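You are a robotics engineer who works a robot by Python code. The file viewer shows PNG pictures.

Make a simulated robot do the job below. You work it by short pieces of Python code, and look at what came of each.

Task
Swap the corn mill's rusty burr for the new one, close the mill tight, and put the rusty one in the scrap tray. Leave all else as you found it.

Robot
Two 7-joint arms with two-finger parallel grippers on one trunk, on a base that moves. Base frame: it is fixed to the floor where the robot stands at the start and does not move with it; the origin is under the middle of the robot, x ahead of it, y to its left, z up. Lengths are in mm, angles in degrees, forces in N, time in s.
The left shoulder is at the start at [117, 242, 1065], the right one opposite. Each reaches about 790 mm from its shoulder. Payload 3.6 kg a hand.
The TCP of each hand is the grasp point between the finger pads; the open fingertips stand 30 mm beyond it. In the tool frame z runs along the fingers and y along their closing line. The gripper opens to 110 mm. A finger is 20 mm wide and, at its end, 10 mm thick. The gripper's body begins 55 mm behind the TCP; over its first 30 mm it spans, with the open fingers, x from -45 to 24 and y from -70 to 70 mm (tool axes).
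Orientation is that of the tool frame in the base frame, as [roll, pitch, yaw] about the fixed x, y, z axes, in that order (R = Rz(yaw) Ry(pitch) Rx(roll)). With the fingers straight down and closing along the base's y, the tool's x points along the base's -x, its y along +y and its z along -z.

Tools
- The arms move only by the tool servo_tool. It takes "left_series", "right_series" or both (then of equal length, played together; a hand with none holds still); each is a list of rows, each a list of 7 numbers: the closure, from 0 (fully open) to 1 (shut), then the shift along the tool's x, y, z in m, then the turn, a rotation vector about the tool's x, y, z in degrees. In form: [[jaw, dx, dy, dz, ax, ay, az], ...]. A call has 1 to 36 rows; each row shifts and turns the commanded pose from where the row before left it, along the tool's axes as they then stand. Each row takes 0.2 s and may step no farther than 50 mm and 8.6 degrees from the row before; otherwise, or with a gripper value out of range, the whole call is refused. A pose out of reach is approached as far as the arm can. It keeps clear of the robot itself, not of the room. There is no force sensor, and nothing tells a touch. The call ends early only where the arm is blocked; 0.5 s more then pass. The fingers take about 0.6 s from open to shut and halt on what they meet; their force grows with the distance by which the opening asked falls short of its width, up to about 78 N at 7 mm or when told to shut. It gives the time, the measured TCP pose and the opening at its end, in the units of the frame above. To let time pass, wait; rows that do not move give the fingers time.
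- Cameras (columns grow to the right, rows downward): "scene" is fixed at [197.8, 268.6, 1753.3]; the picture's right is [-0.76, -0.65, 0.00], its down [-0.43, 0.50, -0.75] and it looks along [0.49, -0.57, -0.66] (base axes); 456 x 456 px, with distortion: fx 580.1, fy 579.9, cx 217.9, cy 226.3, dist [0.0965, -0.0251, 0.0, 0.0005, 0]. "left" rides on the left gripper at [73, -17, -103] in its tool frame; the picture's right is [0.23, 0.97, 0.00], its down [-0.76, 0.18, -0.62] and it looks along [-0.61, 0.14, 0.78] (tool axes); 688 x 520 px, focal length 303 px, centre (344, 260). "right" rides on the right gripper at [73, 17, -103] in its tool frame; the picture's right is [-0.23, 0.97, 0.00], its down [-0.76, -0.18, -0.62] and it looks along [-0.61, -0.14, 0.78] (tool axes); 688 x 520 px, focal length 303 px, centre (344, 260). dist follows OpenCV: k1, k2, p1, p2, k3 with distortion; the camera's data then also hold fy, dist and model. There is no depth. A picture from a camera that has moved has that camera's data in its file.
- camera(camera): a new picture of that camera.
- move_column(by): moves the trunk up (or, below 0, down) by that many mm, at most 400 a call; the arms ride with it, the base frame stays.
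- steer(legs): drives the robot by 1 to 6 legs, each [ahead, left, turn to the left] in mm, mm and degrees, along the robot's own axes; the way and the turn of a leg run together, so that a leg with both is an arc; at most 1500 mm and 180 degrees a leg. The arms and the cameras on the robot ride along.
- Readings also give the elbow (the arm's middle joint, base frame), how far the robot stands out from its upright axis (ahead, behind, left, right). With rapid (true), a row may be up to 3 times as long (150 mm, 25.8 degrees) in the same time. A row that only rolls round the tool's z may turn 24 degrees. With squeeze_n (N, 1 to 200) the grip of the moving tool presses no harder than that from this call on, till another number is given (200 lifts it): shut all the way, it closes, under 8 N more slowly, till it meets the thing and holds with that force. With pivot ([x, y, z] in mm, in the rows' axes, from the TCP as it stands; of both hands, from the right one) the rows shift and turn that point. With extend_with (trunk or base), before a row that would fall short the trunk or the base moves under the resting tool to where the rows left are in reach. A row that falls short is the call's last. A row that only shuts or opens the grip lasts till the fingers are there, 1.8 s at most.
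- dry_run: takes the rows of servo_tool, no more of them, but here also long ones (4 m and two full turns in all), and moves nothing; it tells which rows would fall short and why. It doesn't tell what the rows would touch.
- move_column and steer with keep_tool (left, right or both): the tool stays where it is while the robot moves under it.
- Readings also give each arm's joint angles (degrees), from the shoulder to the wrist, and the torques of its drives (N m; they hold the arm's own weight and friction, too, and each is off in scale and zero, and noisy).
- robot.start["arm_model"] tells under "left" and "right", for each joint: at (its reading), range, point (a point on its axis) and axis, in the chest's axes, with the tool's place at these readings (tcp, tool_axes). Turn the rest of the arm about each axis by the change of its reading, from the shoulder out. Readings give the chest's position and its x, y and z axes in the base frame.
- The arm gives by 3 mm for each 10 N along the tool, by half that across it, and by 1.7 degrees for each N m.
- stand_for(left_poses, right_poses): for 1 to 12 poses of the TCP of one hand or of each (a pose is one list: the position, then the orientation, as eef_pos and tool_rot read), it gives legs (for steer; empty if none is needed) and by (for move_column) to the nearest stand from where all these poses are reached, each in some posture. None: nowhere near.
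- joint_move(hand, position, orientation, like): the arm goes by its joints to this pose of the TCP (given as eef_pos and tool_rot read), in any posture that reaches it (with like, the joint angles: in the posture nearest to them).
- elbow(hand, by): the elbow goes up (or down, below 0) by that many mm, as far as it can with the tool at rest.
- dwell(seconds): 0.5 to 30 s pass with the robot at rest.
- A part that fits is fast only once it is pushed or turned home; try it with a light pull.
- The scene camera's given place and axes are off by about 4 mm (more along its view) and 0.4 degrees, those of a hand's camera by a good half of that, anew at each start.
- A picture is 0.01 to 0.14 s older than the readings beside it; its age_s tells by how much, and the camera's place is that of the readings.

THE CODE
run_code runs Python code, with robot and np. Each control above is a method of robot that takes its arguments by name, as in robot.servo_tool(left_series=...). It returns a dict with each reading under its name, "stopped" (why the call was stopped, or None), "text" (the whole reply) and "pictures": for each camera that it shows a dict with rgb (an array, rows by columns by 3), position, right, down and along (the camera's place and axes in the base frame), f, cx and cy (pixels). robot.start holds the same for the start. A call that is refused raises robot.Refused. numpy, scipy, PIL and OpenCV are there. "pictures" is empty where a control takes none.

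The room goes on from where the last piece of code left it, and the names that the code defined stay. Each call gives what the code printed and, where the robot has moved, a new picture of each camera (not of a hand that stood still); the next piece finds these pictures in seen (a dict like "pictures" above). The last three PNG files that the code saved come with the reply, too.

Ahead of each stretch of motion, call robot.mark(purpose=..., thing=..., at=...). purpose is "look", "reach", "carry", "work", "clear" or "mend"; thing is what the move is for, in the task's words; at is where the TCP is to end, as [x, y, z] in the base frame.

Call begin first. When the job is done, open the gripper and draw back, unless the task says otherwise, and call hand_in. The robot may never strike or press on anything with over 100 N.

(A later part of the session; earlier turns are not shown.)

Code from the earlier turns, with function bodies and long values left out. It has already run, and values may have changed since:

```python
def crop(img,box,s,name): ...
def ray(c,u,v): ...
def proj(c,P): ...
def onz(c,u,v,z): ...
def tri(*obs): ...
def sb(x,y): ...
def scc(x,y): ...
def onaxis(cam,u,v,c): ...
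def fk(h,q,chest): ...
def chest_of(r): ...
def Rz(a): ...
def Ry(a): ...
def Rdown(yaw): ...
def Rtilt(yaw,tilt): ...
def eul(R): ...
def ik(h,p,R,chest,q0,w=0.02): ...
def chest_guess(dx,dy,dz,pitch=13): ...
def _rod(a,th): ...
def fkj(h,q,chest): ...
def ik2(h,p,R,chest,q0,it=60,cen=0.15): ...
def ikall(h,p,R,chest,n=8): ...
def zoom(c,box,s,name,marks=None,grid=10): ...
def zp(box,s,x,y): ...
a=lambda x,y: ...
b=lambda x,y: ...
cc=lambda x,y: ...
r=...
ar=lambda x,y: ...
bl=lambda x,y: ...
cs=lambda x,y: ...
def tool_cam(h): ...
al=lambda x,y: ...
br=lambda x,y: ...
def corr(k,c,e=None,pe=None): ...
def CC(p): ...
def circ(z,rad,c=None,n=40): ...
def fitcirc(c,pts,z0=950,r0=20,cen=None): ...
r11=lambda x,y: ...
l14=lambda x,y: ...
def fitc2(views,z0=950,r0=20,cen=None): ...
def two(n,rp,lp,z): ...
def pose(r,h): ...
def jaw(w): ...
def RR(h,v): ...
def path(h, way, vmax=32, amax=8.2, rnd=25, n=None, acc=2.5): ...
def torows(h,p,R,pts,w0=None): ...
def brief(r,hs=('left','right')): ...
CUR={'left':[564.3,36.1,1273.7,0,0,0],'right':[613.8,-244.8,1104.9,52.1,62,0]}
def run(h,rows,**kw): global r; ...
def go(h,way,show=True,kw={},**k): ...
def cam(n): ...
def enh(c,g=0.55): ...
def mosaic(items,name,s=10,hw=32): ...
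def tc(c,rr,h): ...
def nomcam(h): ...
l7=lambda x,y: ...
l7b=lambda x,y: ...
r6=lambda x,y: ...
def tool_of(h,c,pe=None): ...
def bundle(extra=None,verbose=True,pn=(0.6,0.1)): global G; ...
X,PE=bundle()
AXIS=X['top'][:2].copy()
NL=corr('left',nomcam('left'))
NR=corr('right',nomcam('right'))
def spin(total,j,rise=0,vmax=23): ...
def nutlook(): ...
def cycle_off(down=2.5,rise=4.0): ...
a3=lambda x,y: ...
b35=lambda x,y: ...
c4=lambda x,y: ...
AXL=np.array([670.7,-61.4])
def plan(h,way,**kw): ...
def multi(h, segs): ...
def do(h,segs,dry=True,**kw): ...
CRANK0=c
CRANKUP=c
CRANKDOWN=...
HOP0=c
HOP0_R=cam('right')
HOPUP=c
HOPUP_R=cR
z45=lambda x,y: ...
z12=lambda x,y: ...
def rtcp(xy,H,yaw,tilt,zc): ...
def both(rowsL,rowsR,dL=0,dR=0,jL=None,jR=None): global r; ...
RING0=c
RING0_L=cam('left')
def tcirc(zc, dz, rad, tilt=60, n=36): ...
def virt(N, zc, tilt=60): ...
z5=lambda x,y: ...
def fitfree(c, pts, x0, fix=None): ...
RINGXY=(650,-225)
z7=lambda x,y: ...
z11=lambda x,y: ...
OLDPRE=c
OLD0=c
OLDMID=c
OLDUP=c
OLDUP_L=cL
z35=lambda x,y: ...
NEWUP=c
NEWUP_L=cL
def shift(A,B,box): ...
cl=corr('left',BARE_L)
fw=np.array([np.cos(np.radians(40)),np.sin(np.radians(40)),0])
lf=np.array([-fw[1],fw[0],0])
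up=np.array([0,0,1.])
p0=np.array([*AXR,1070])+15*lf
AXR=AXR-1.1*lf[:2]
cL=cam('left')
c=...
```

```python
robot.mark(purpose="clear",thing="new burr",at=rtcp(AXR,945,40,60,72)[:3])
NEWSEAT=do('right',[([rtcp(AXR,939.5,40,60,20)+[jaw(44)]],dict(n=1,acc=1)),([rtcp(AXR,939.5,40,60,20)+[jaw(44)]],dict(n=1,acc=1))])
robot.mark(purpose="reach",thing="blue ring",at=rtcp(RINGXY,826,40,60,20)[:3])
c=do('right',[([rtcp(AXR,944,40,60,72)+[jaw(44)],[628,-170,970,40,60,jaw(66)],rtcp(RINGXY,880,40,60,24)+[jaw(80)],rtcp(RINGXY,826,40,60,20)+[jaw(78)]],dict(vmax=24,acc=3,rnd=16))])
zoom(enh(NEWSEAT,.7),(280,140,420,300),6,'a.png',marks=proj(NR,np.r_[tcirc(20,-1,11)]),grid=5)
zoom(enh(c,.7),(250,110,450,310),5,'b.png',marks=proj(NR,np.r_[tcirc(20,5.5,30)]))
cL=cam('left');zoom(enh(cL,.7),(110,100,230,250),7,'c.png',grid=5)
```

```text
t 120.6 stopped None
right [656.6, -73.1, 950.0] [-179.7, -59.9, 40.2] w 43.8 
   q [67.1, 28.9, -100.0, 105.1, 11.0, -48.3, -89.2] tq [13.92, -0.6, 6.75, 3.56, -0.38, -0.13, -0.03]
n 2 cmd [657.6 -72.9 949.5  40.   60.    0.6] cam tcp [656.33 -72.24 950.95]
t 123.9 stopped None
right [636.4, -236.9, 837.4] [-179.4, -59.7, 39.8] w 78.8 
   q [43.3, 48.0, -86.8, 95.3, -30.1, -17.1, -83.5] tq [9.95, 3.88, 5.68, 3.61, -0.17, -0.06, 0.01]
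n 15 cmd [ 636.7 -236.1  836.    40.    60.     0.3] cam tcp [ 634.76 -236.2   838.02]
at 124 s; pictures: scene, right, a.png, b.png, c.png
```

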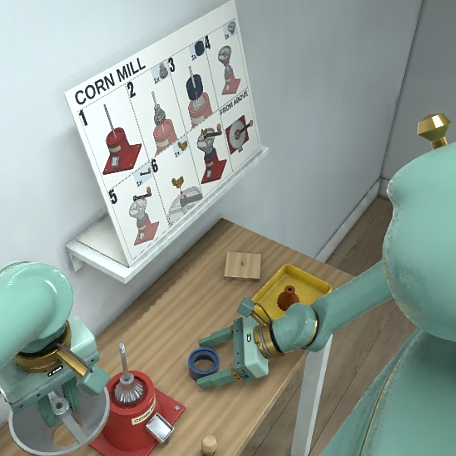

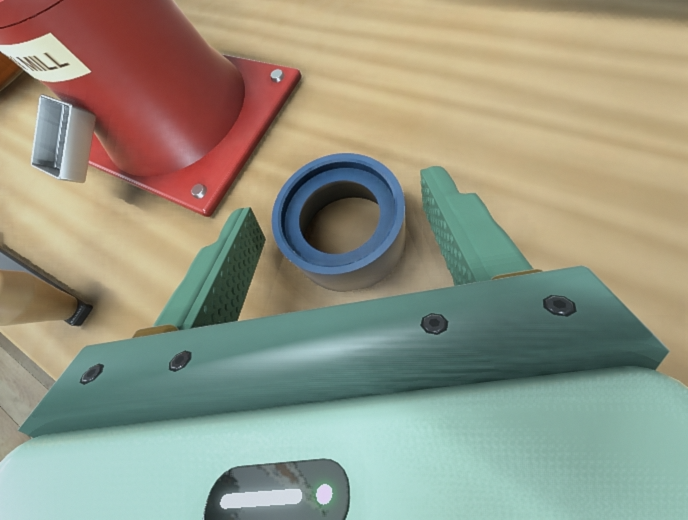

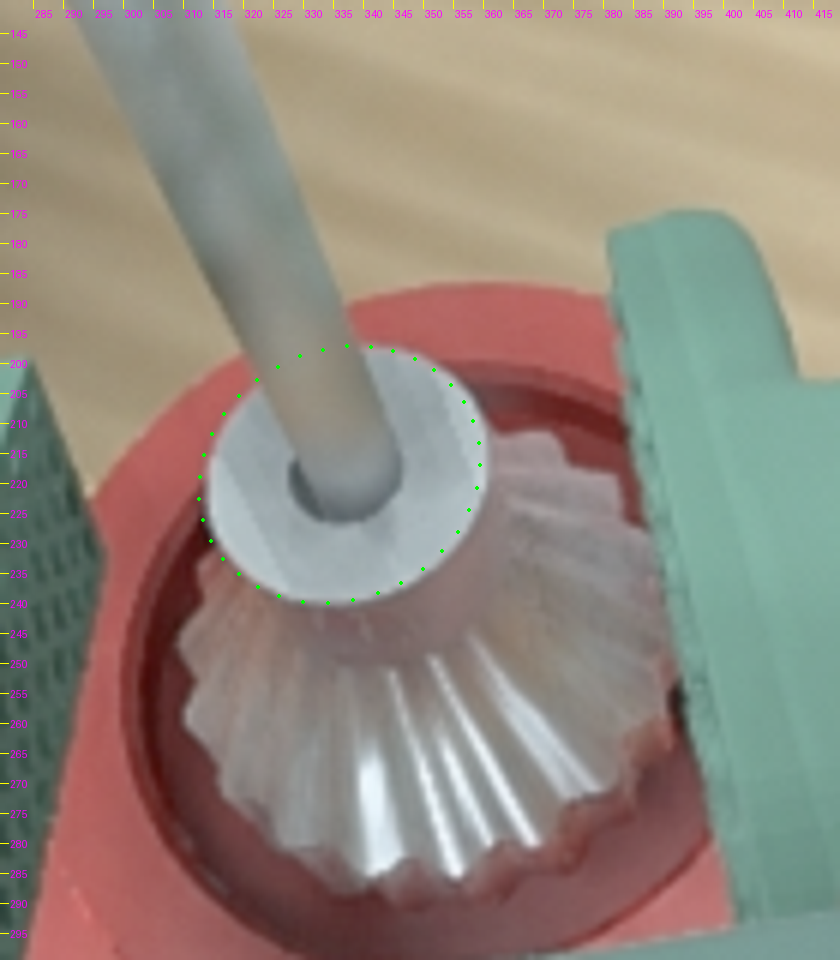

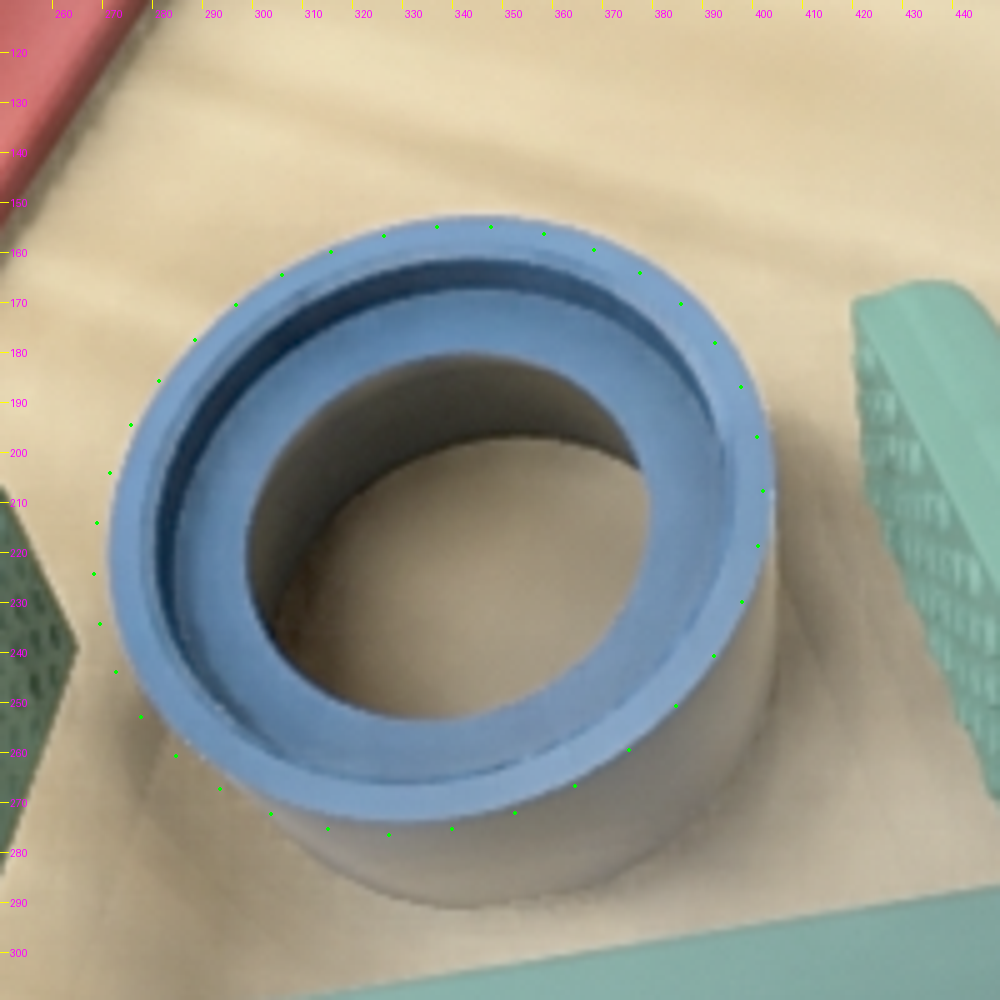

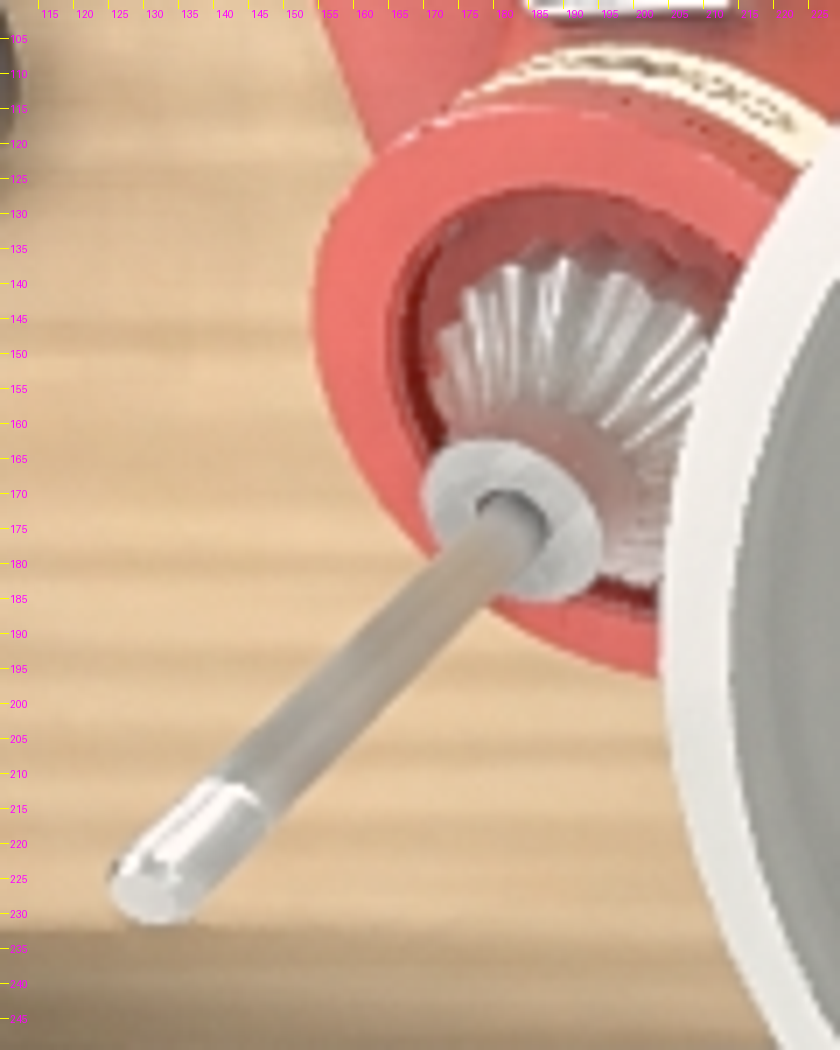

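```python
RXY=np.array(RINGXY)+.5*fw[:2]-.6*lf[:2]
c=do('right',[([rtcp(RXY,825.5,40,60,20)+[jaw(68)]],dict(n=1,acc=1)),([rtcp(RXY,825.5,40,60,20)+[1]],dict(n=1,acc=1))])
AXR=np.array([671.0,-62.3])
if 55<r['right_gripper_width']<62:
    robot.mark(purpose="carry",thing="blue ring",at=rtcp(AXR,918.5,40,60,20)[:3])
    c=do('right',[([rtcp(RXY,985,40,60,20)+[1],rtcp((648,-140),1068,40,60,20)+[1],rtcp(AXR,1074,40,60,20)+[1],rtcp(AXR,1040,40,60,20)+[1]],dict(vmax=30,acc=2.5,rnd=14)),([rtcp(AXR,932,40,60,20)+[1]],dict(vmax=18,acc=1.5))])
zoom(enh(c,.7),(250,110,450,310),5,'b.png',marks=proj(NR,np.r_[tcirc(20,5.5,30),tcirc(20,939.5-932.7,11)]))
cL=cam('left');zoom(enh(cL,.7),(110,100,230,250),7,'c.png',grid=5)
```

```text
t 125.1 stopped None
right [637.4, -236.8, 836.3] [-179.4, -59.6, 39.9] w 58.6 
   q [43.4, 47.9, -86.8, 95.0, -30.2, -16.8, -83.5] tq [10.22, 4.14, 5.38, 3.0, -0.12, -0.34, -0.07]
n 2 cmd [ 637.5 -236.3  835.5   40.    60.     1. ] cam tcp [ 636.83 -236.51  837.46]
t 130.3 stopped None
right [656.8, -73.4, 942.5] [-179.7, -59.8, 39.8] w 58.6 
   q [70.1, 28.0, -104.9, 104.3, 8.3, -48.1, -83.1] tq [15.23, 0.19, 7.57, 3.57, -0.62, -0.25, -0.05]
n 24 cmd [657.7 -73.4 942.   40.   60.    1. ] cam tcp [654.97 -72.73 941.86]
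at 130 s; pictures: scene, right, b.png, c.png
```

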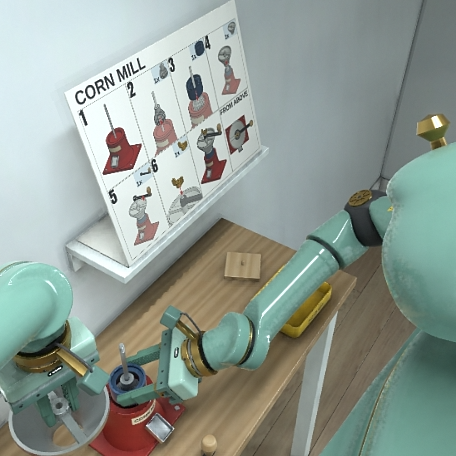

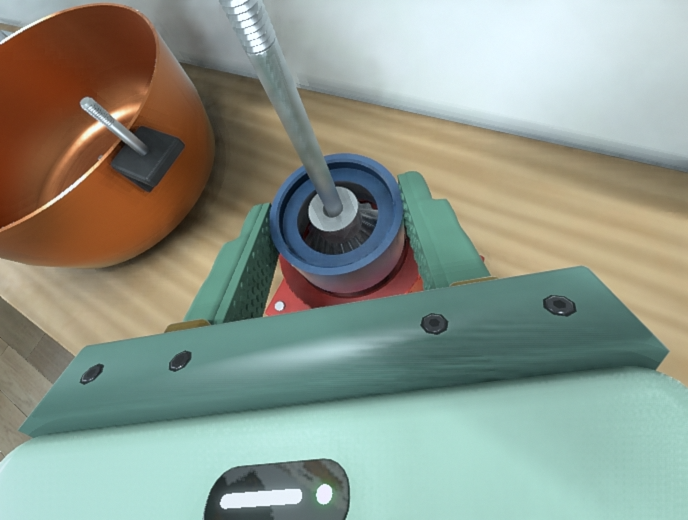

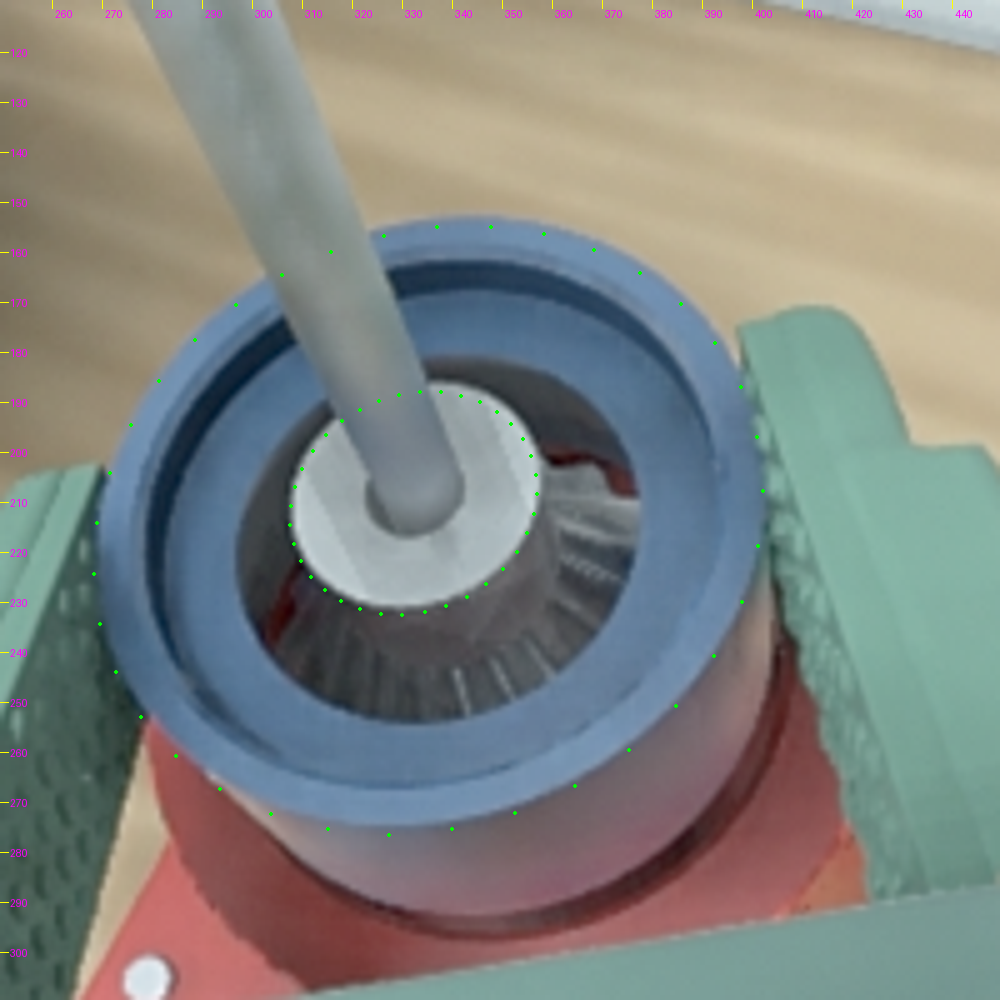

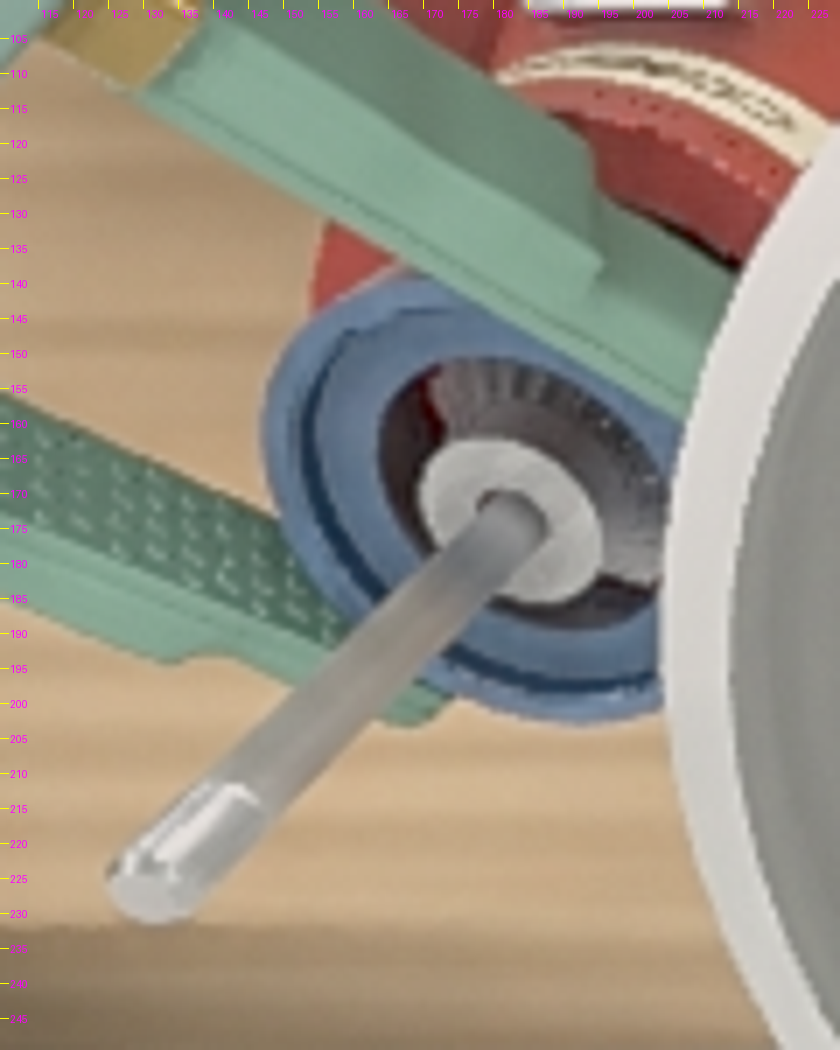

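```python
AXR=AXR+.3*fw[:2]-.4*lf[:2]
c=do('right',[([rtcp(AXR,915.5,40,60,20)+[1]],dict(vmax=5,acc=1))])
zoom(enh(c,.7),(250,110,450,310),5,'b.png',marks=proj(NR,np.r_[tcirc(20,5.5,30),tcirc(20,21,11)]))
print(shift(RING0,c,(262,294,284,308)) if False else '')
cL=cam('left');zoom(enh(cL,.7),(110,100,230,250),7,'c.png',grid=5);zoom(enh(RING0_L,.7),(110,100,230,250),7,'a.png',grid=5)
```

```text
t 131.3 stopped None
right [657.2, -72.7, 929.0] [-179.5, -60.0, 39.8] w 58.6 
   q [68.3, 27.3, -104.8, 101.8, 5.4, -46.2, -82.7] tq [11.78, -0.5, 5.47, 2.31, -0.13, -0.17, -0.09]
n 5 cmd [658.2 -73.5 925.5  40.   60.    1. ] cam tcp [658.19 -72.6  929.67]
at 131 s; pictures: scene, right, b.png, c.png, a.png
```

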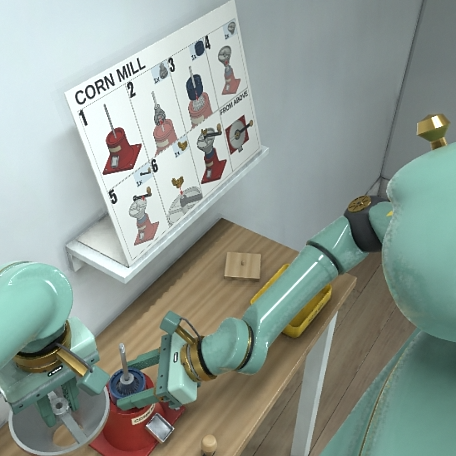

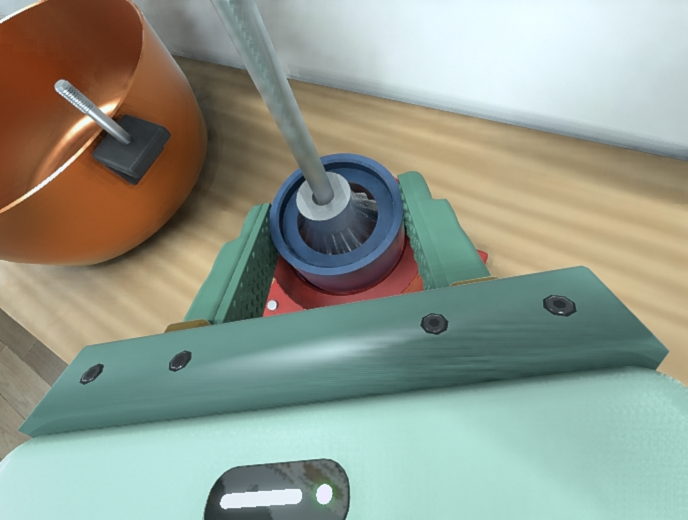

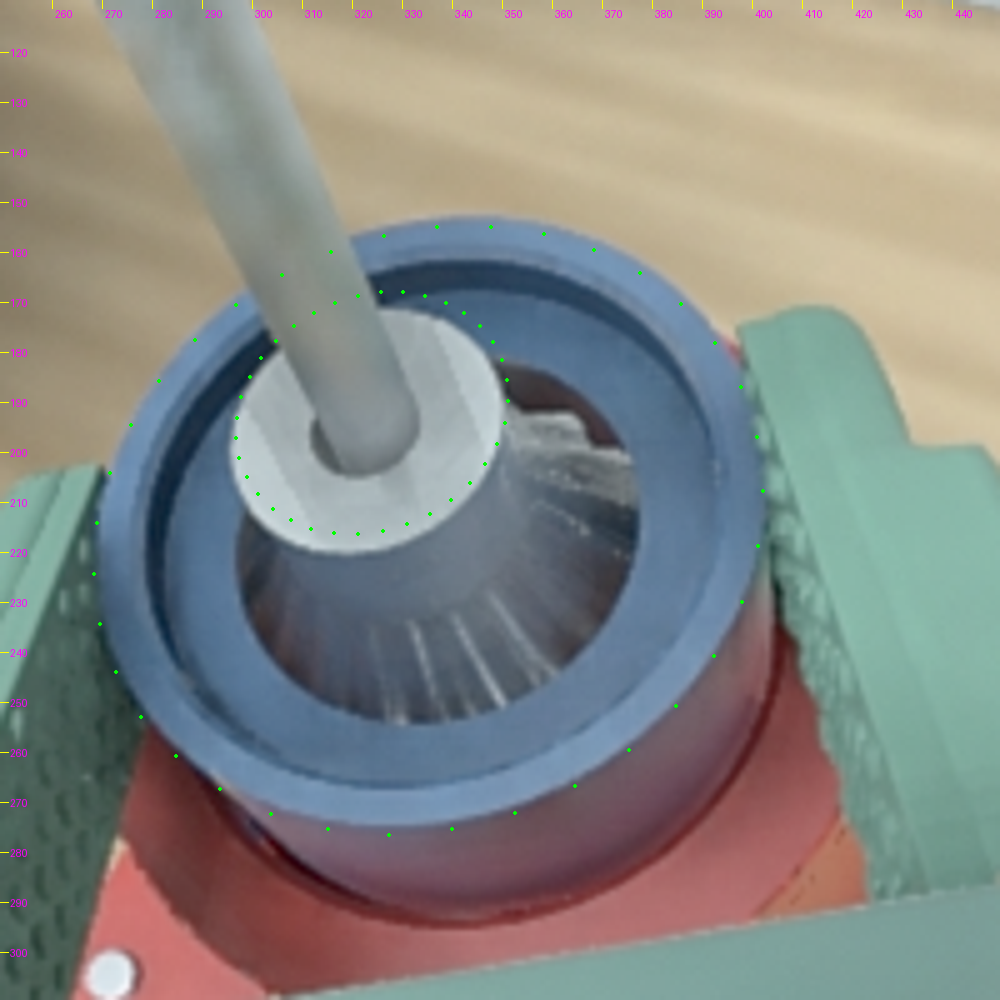

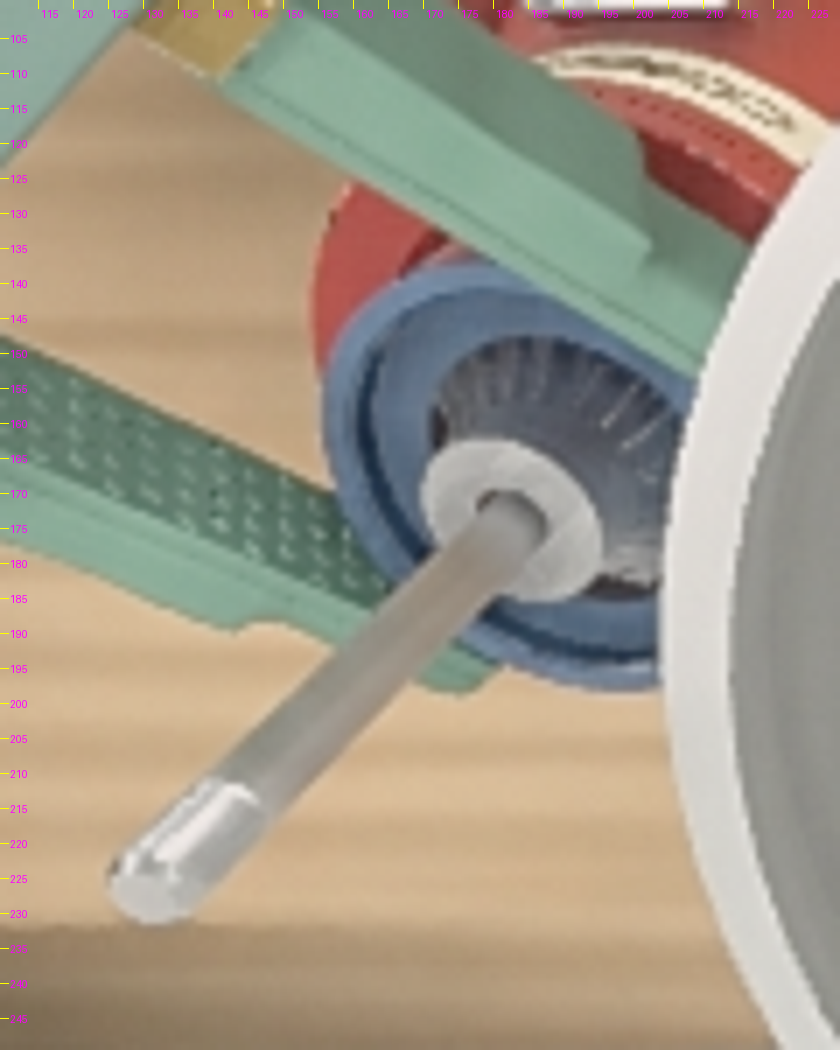

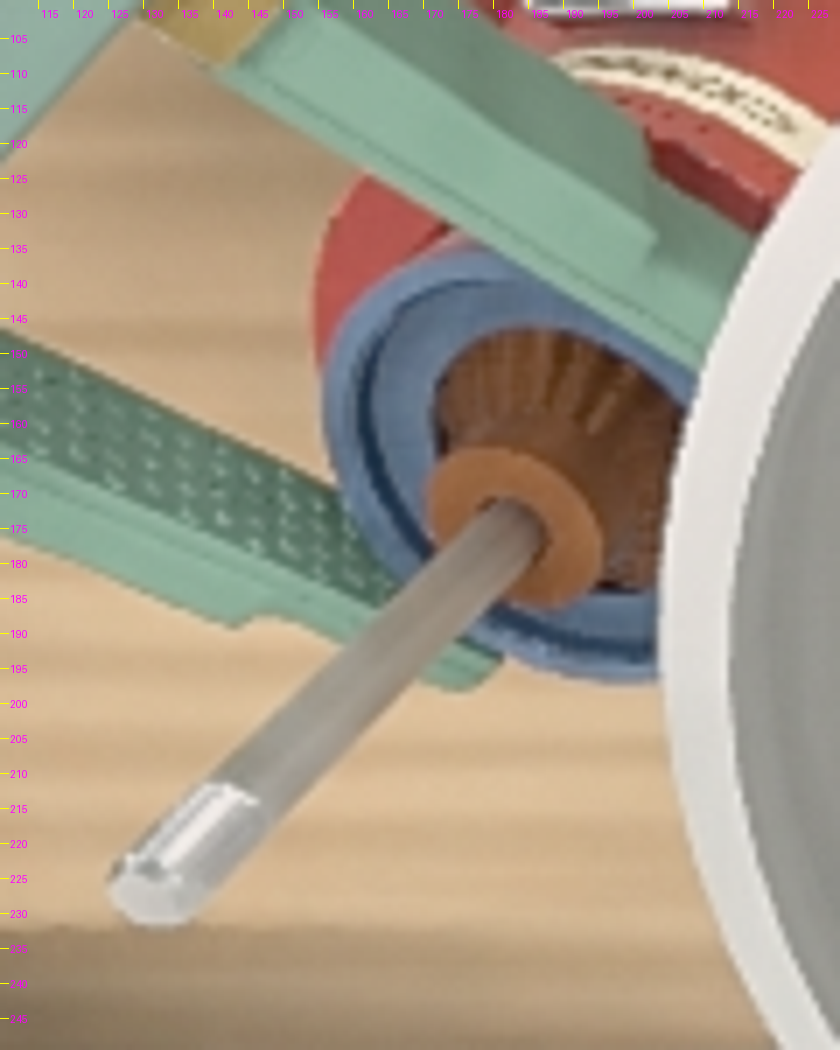

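```python
AXR=AXR-1.1*fw[:2]+.3*lf[:2]
c=do('right',[([rtcp(AXR,918.3,40,60,20)+[1]],dict(n=1,acc=1)),([rtcp(AXR,918.3,40,60,20)+[jaw(80)]],dict(n=1,acc=1))]);RINGSEAT=c
zoom(enh(c,.7),(250,110,450,310),5,'a.png',marks=proj(NR,np.r_[tcirc(20,5.5,30),tcirc(20,21,11)]))
rowsR,endR=multi('right',[([rtcp(AXR,930,40,60,70)+[jaw(84)],[592,-200,1010,47,63,jaw(100)],[613.6,-244.9,1105,52.1,62.1,0]],dict(vmax=26,acc=2.5,rnd=18))])
rowsL,endL=multi('left',[([[650,0,1135,-55,0,1],[*AXL,1133,-83.7,0,1]],dict(vmax=22,acc=2)),([[*AXL,1068,-83.7,0,1]],dict(vmax=16,acc=1.5))])
print(len(rowsR),len(rowsL),robot.dry_run(right_series=rowsR)['text'],robot.dry_run(left_series=rowsL)['text'])
robot.mark(purpose="carry",thing="hopper",at=[*AXL,1007.5])
both(rowsL,rowsR,dL=3,jL=1);CUR['left']=endL;CUR['right']=endR
cL=cam('left');cR=cam('right');print(tool_of('left',cL)[0],tool_of('right',cR)[0])
zoom(enh(cL,.7),(290,130,400,280),7,'b.png',marks=proj(NL,[[0,0,z] for z in(0,12,33,42,50)]),grid=5)
zoom(cR,(170,10,370,240),4.5,'c.png',grid=10)
```

```text
t 132.2 stopped None
right [655.5, -73.0, 928.0] [-179.5, -59.9, 39.9] w 79.6 
   q [68.2, 27.6, -104.8, 102.3, 5.5, -46.6, -82.6] tq [13.49, -0.01, 6.63, 3.05, -0.45, -0.11, 0.01]
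n 2 cmd [657.2 -74.  928.3  40.   60.    0.3] cam tcp [656.   -74.18 930.18]
14 18 every row is in reach every row is in reach
t 136.7 stopped None
left [671.7, -60.3, 1070.1] [179.7, 0.0, 96.6] w 22.4 
   q [98.4, 10.9, -97.8, 78.3, 126.0, -100.9, 14.7] tq [17.69, -0.04, 7.04, -0.54, -0.02, -0.04, -0.03]
right [613.4, -244.9, 1105.2] [-179.7, -62.2, 51.7] w 108.8 
   q [117.9, 65.5, -133.9, 130.0, 24.0, -11.8, -110.9] tq [9.9, -2.77, 6.61, 0.53, -0.1, 0.24, -0.02]
[ 668.62  -59.96 1070.53] [ 612.26 -244.19 1105.5 ]
at 137 s; pictures: scene, right, left, a.png, b.png, c.png
```

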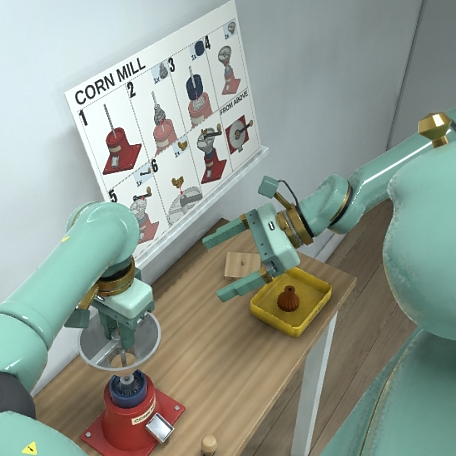

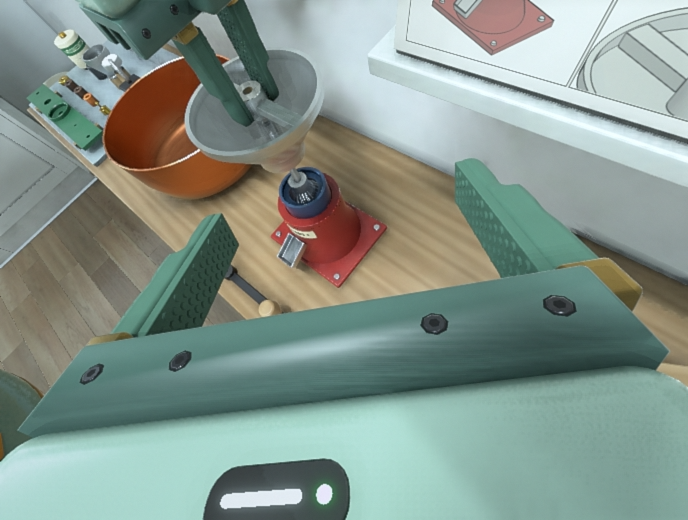

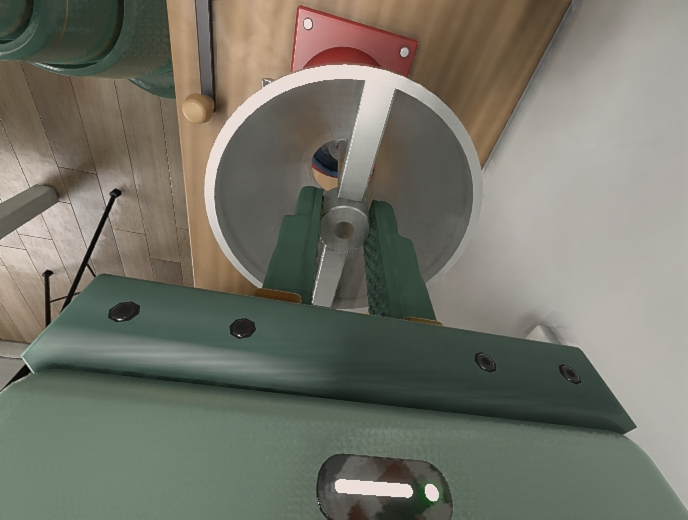

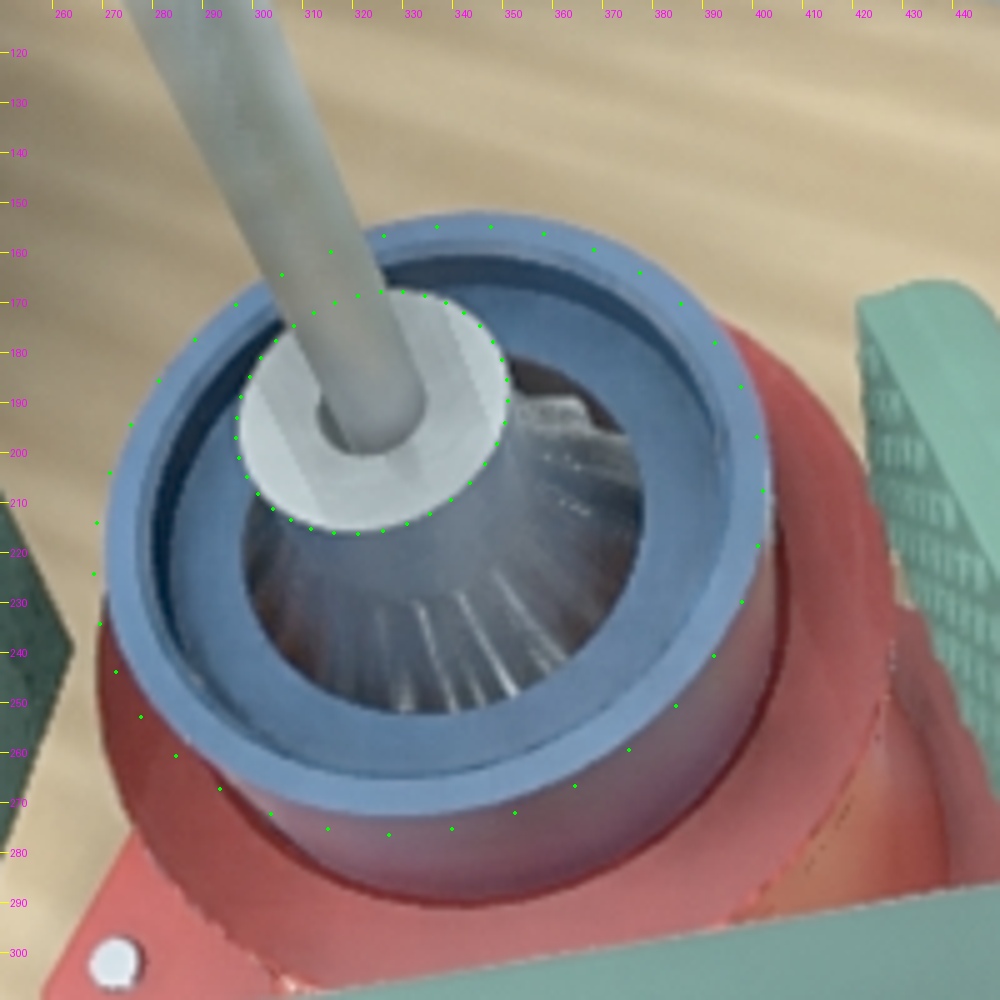

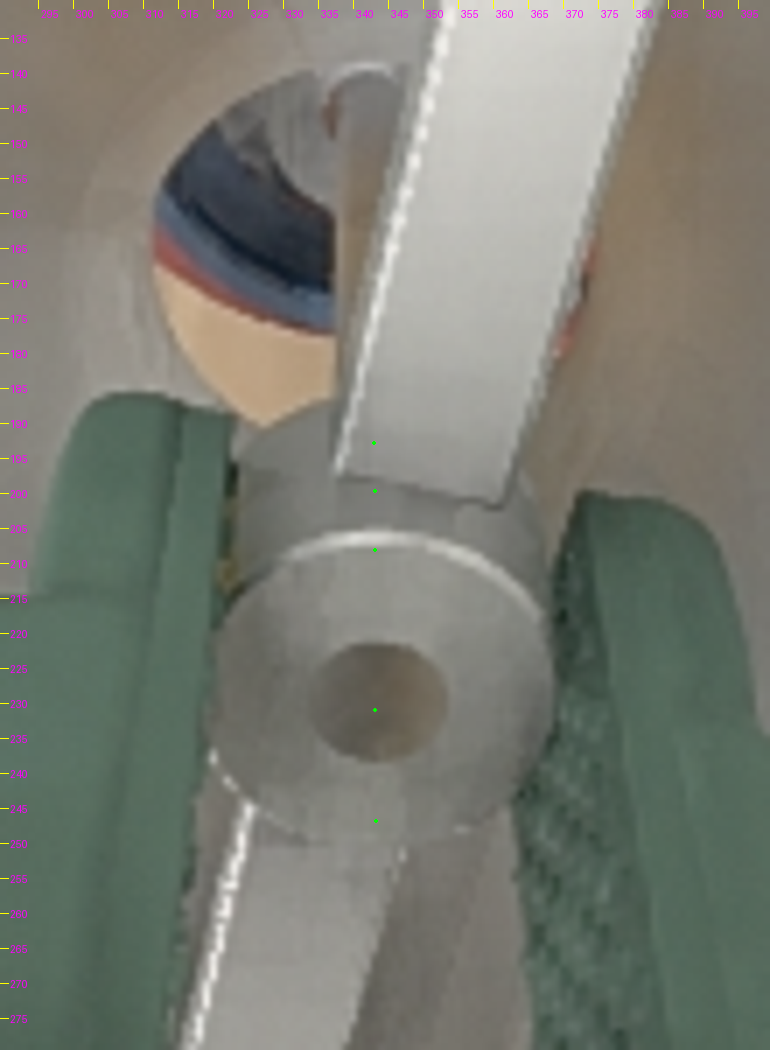

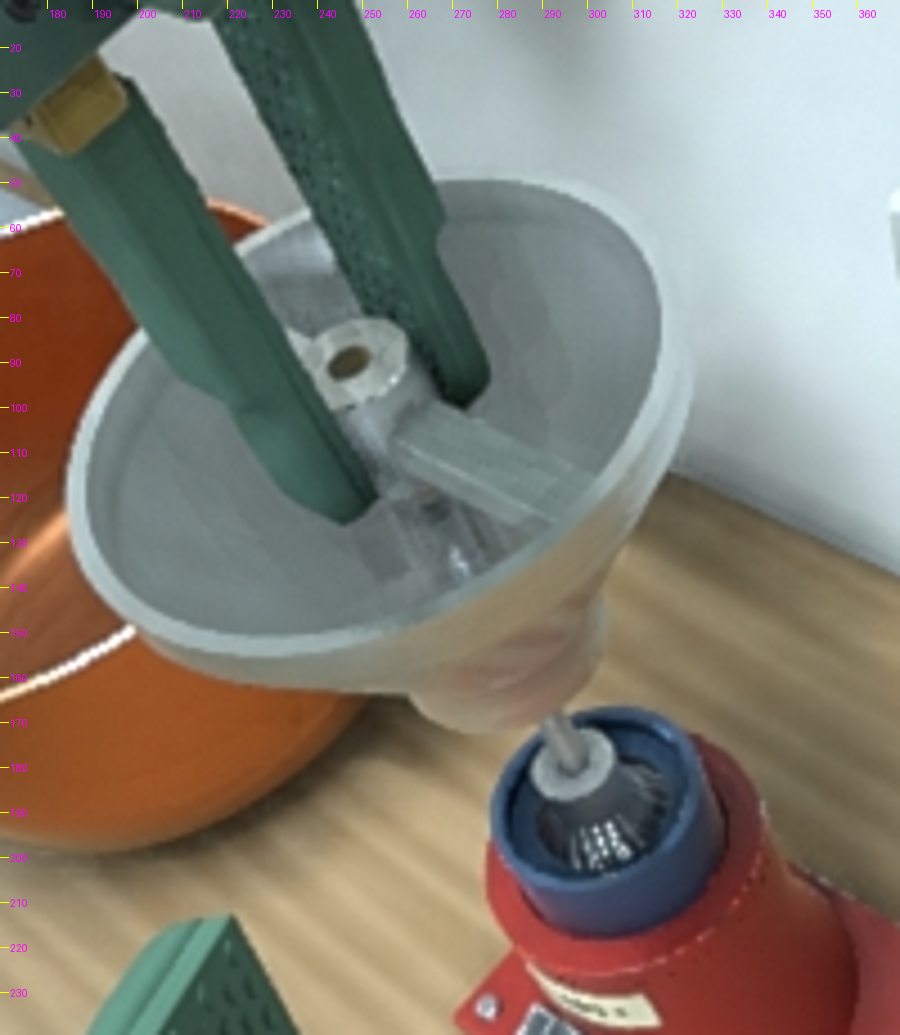

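```python
HOPB=cL;HOPB_R=cR
def blob(c,uv,rad=6):
    g=c['rgb'][:,:,1].astype(float);u,v=np.round(uv).astype(int)
    for _ in range(3):
        w=g[v-rad:v+rad+1,u-rad:u+rad+1];m=np.clip((w-(w.min()+.45*(w.max()-w.min())))/(.2*(w.max()-w.min())),0,1)
        yy,xx=np.mgrid[-rad:rad+1,-rad:rad+1];p=np.array([u+(m*xx).sum()/m.sum(),v+(m*yy).sum()/m.sum()]);u,v=np.round(p).astype(int)
    return p
def axis_off(c,ztip=1026):
    # where the tool axis meets the tip's height, from the two screws with the tilt as read
    cc_=corr('left',c);o,R=tool_of('left',c);d=[]
    for n in('LF','LB'):
        p=blob(c,proj(cc_,X[n]),8);d.append(X[n]-onz(cc_,*p,X[n][2]))
    t=o+R[:,2]*(ztip-o[2])/R[2,2]
    return (t[:2]+np.mean(d,0)[:2]).round(2),np.round(d,1)[:,:2].tolist(),o.round(1),(R[:2,2]*57.3).round(2)
for nm,c_ in(('crank0',CRANK0),('crankup',CRANKUP),('hop0',HOP0),('hopup',HOPUP),('now',HOPB)): print(nm,axis_off(c_))
print('right bg',shift(HOPUP_R,HOPB_R,(268,215,385,288)))
def hole(c,uv):
    cc_=dict(rgb=255-c['rgb']);return blob(cc_,uv,5)
h0=hole(HOPUP_R,z45(335,327));h1=hole(HOPB_R,z45(348,362));print(h0,h1)
crr=corr('right',HOPUP_R);p=onz(crr,*h0,1063);print(p,[(proj(crr,p+d)-proj(crr,p)).round(2) for d in np.eye(3)])
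```

```text
crank0 (array([671.8 , -61.06]), [[2.1, 1.0], [-0.8, -0.3]], array([ 671.2,  -61.4, 1028.9]), array([0.25, 0.06]))
crankup (array([670.85, -61.87]), [[1.8, 0.8], [-0.5, 0.1]], array([ 670. ,  -62.4, 1073.6]), array([0.2 , 0.14]))
hop0 (array([670.24, -61.09]), [[2.0, 0.7], [0.5, -0.6]], array([ 669.1,  -61.1, 1008.8]), array([0.35, 0.06]))
hopup (array([671.47, -61.83]), [[1.8, 0.5], [-0.5, -0.4]], array([ 670.5,  -62.1, 1076.4]), array([0.32, 0.19]))
now (array([670.75, -60.12]), [[3.0, -0.0], [0.7, -0.6]], array([ 668.6,  -60. , 1070.5]), array([0.33, 0.17]))
right bg (array([0.53, 0.55]), np.float32(0.99095184))
[244.01  82.36] [247.    90.23]
[ 670.89  -59.86 1063.  ] [array([ 0.93, -0.76]), array([-0.67, -0.46]), array([-0.62, -1.13])]
at 137 s; pictures: none, as the robot has not moved
```

```python
AXH=AXL+[.2,-1.0]
c=do('left',[([[*AXH,1064,-83.7,0,1],[*AXH,1051,-83.7,0,1]],dict(vmax=5,acc=1,rnd=2))])
zz=(r['left_eef_pos'][2]+tool_of('left',c)[0][2])/2
if zz<1054.8:
    c=do('left',[([[*AXH,1017,-83.7,0,1]],dict(vmax=12,acc=1)),([[*AXH,1003.5,-83.7,0,1]],dict(vmax=5,acc=1))])
zoom(enh(c,.7),(290,160,400,290),7,'a.png',marks=proj(NL,[[0,0,z] for z in(-17.5,0,12,33)]),grid=5)
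cR=cam('right');zoom(cR,(215,80,355,240),6,'c.png',grid=10);zoom(HOP0_R,(215,80,355,240),6,'b.png',grid=10)
```

```text
t 137.9 stopped None
left [669.6, -61.6, 1053.3] [179.7, -0.1, 96.6] w 22.4 
   q [96.5, 10.4, -98.2, 77.7, 123.7, -99.5, 14.2] tq [16.64, -0.2, 7.26, 0.12, 0.08, 0.18, -0.01]
n 5 cmd [ 670.9  -62.4 1051.   -83.7    0.     1. ] cam tcp [ 669.64  -62.38 1053.73]
t 139.8 stopped None
left [670.6, -60.7, 1006.8] [179.8, 0.0, 96.6] w 22.4 
   q [91.2, 9.7, -99.1, 75.7, 117.8, -95.7, 11.9] tq [13.73, -2.59, 5.68, 0.52, 0.41, 0.47, -0.11]
n 8 cmd [ 670.9  -62.4 1003.5  -83.7    0.     1. ] cam tcp [ 669.43  -62.62 1007.89]
at 140 s; pictures: scene, left, a.png, c.png, b.png
```

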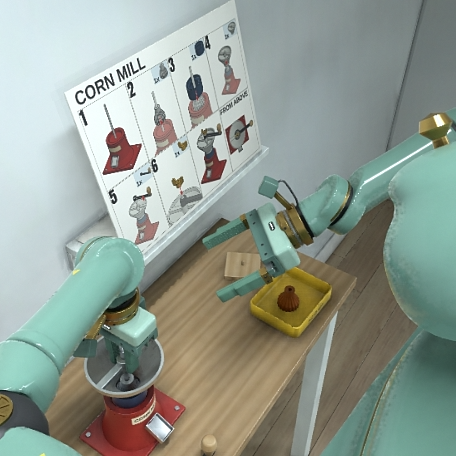

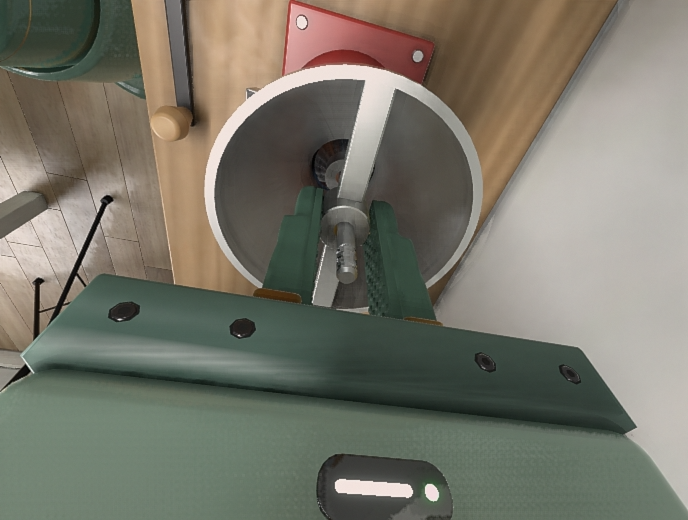

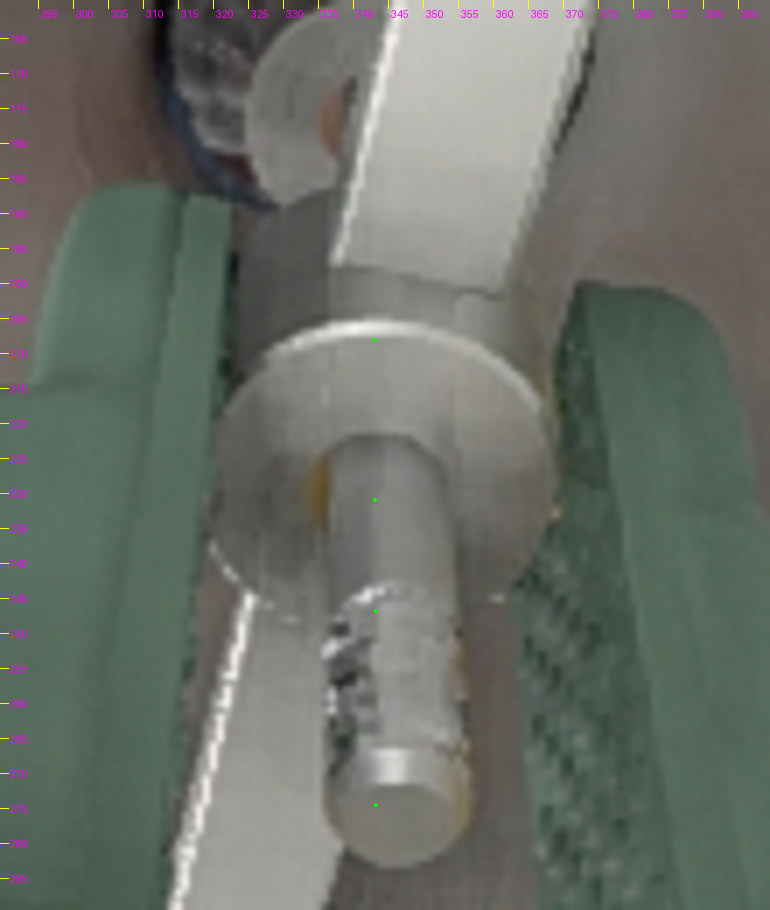

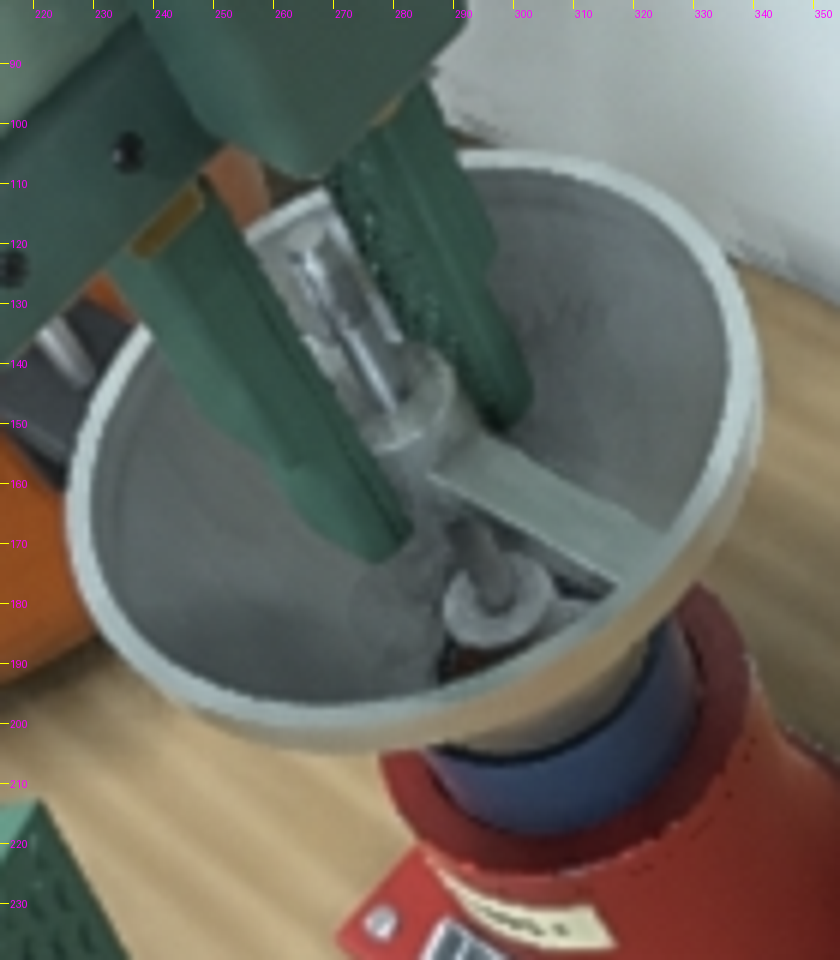

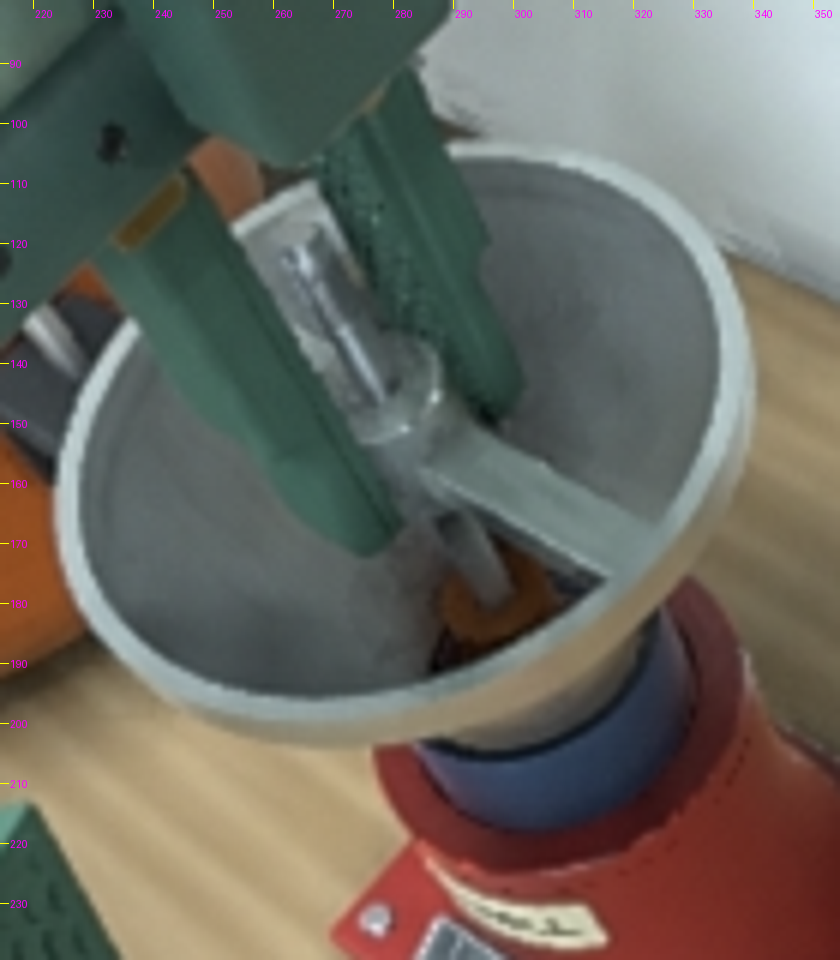

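```python
robot.mark(purpose="clear",thing="hopper",at=[*AXH,1080])
do('left',[([[*AXH,1006,-83.7,0,jaw(40)]],dict(n=1,acc=1)),([[*AXH,1006,-83.7,0,jaw(40)]],dict(n=1,acc=1))])
robot.mark(purpose="reach",thing="crank",at=[518,10,834])
c=do('left',[([[*AXH,1085,-83.7,0,jaw(40)],[535,5,1075,-83.7,0,jaw(40)],[518,10,980,-83.7,0,jaw(40)],[518,10,834.3,-83.7,0,jaw(40)]],dict(vmax=34,acc=3.5,rnd=22))])
zoom(enh(c,.6),(290,140,400,280),7,'a.png',marks=proj(NL,[[0,0,z] for z in(0,10,17.5,32.5,47)]),grid=5)
print(shift(CRANKDOWN,c,(318,186,370,250)),shift(CRANKDOWN,c,(345,110,450,170)))
```

```text
t 140.4 stopped None
left [669.5, -63.0, 1006.5] [179.9, -0.1, 96.4] w 40.1 
   q [91.2, 9.7, -99.1, 75.8, 117.8, -95.7, 12.0] tq [17.09, -0.56, 6.67, 0.42, -0.13, 0.02, -0.02]
n 2 cmd [ 670.9  -62.4 1006.   -83.7    0.     0.6] cam tcp [ 671.61  -63.08 1007.42]
t 144.5 stopped None
left [518.8, 10.0, 833.3] [179.8, 0.1, 96.4] w 40.1 
   q [73.9, 24.9, -112.7, 104.3, 83.3, -78.1, 28.2] tq [12.46, -0.37, 5.64, 2.36, -0.04, 0.01, -0.05]
n 18 cmd [518.   10.  834.3 -83.7   0.    0.6] cam tcp [518.18   8.87 834.92]
(array([-3.76, -0.91]), np.float32(0.9652547)) (array([-4.46, -0.96]), np.float32(0.96053904))
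at 145 s; pictures: scene, left, a.png
```

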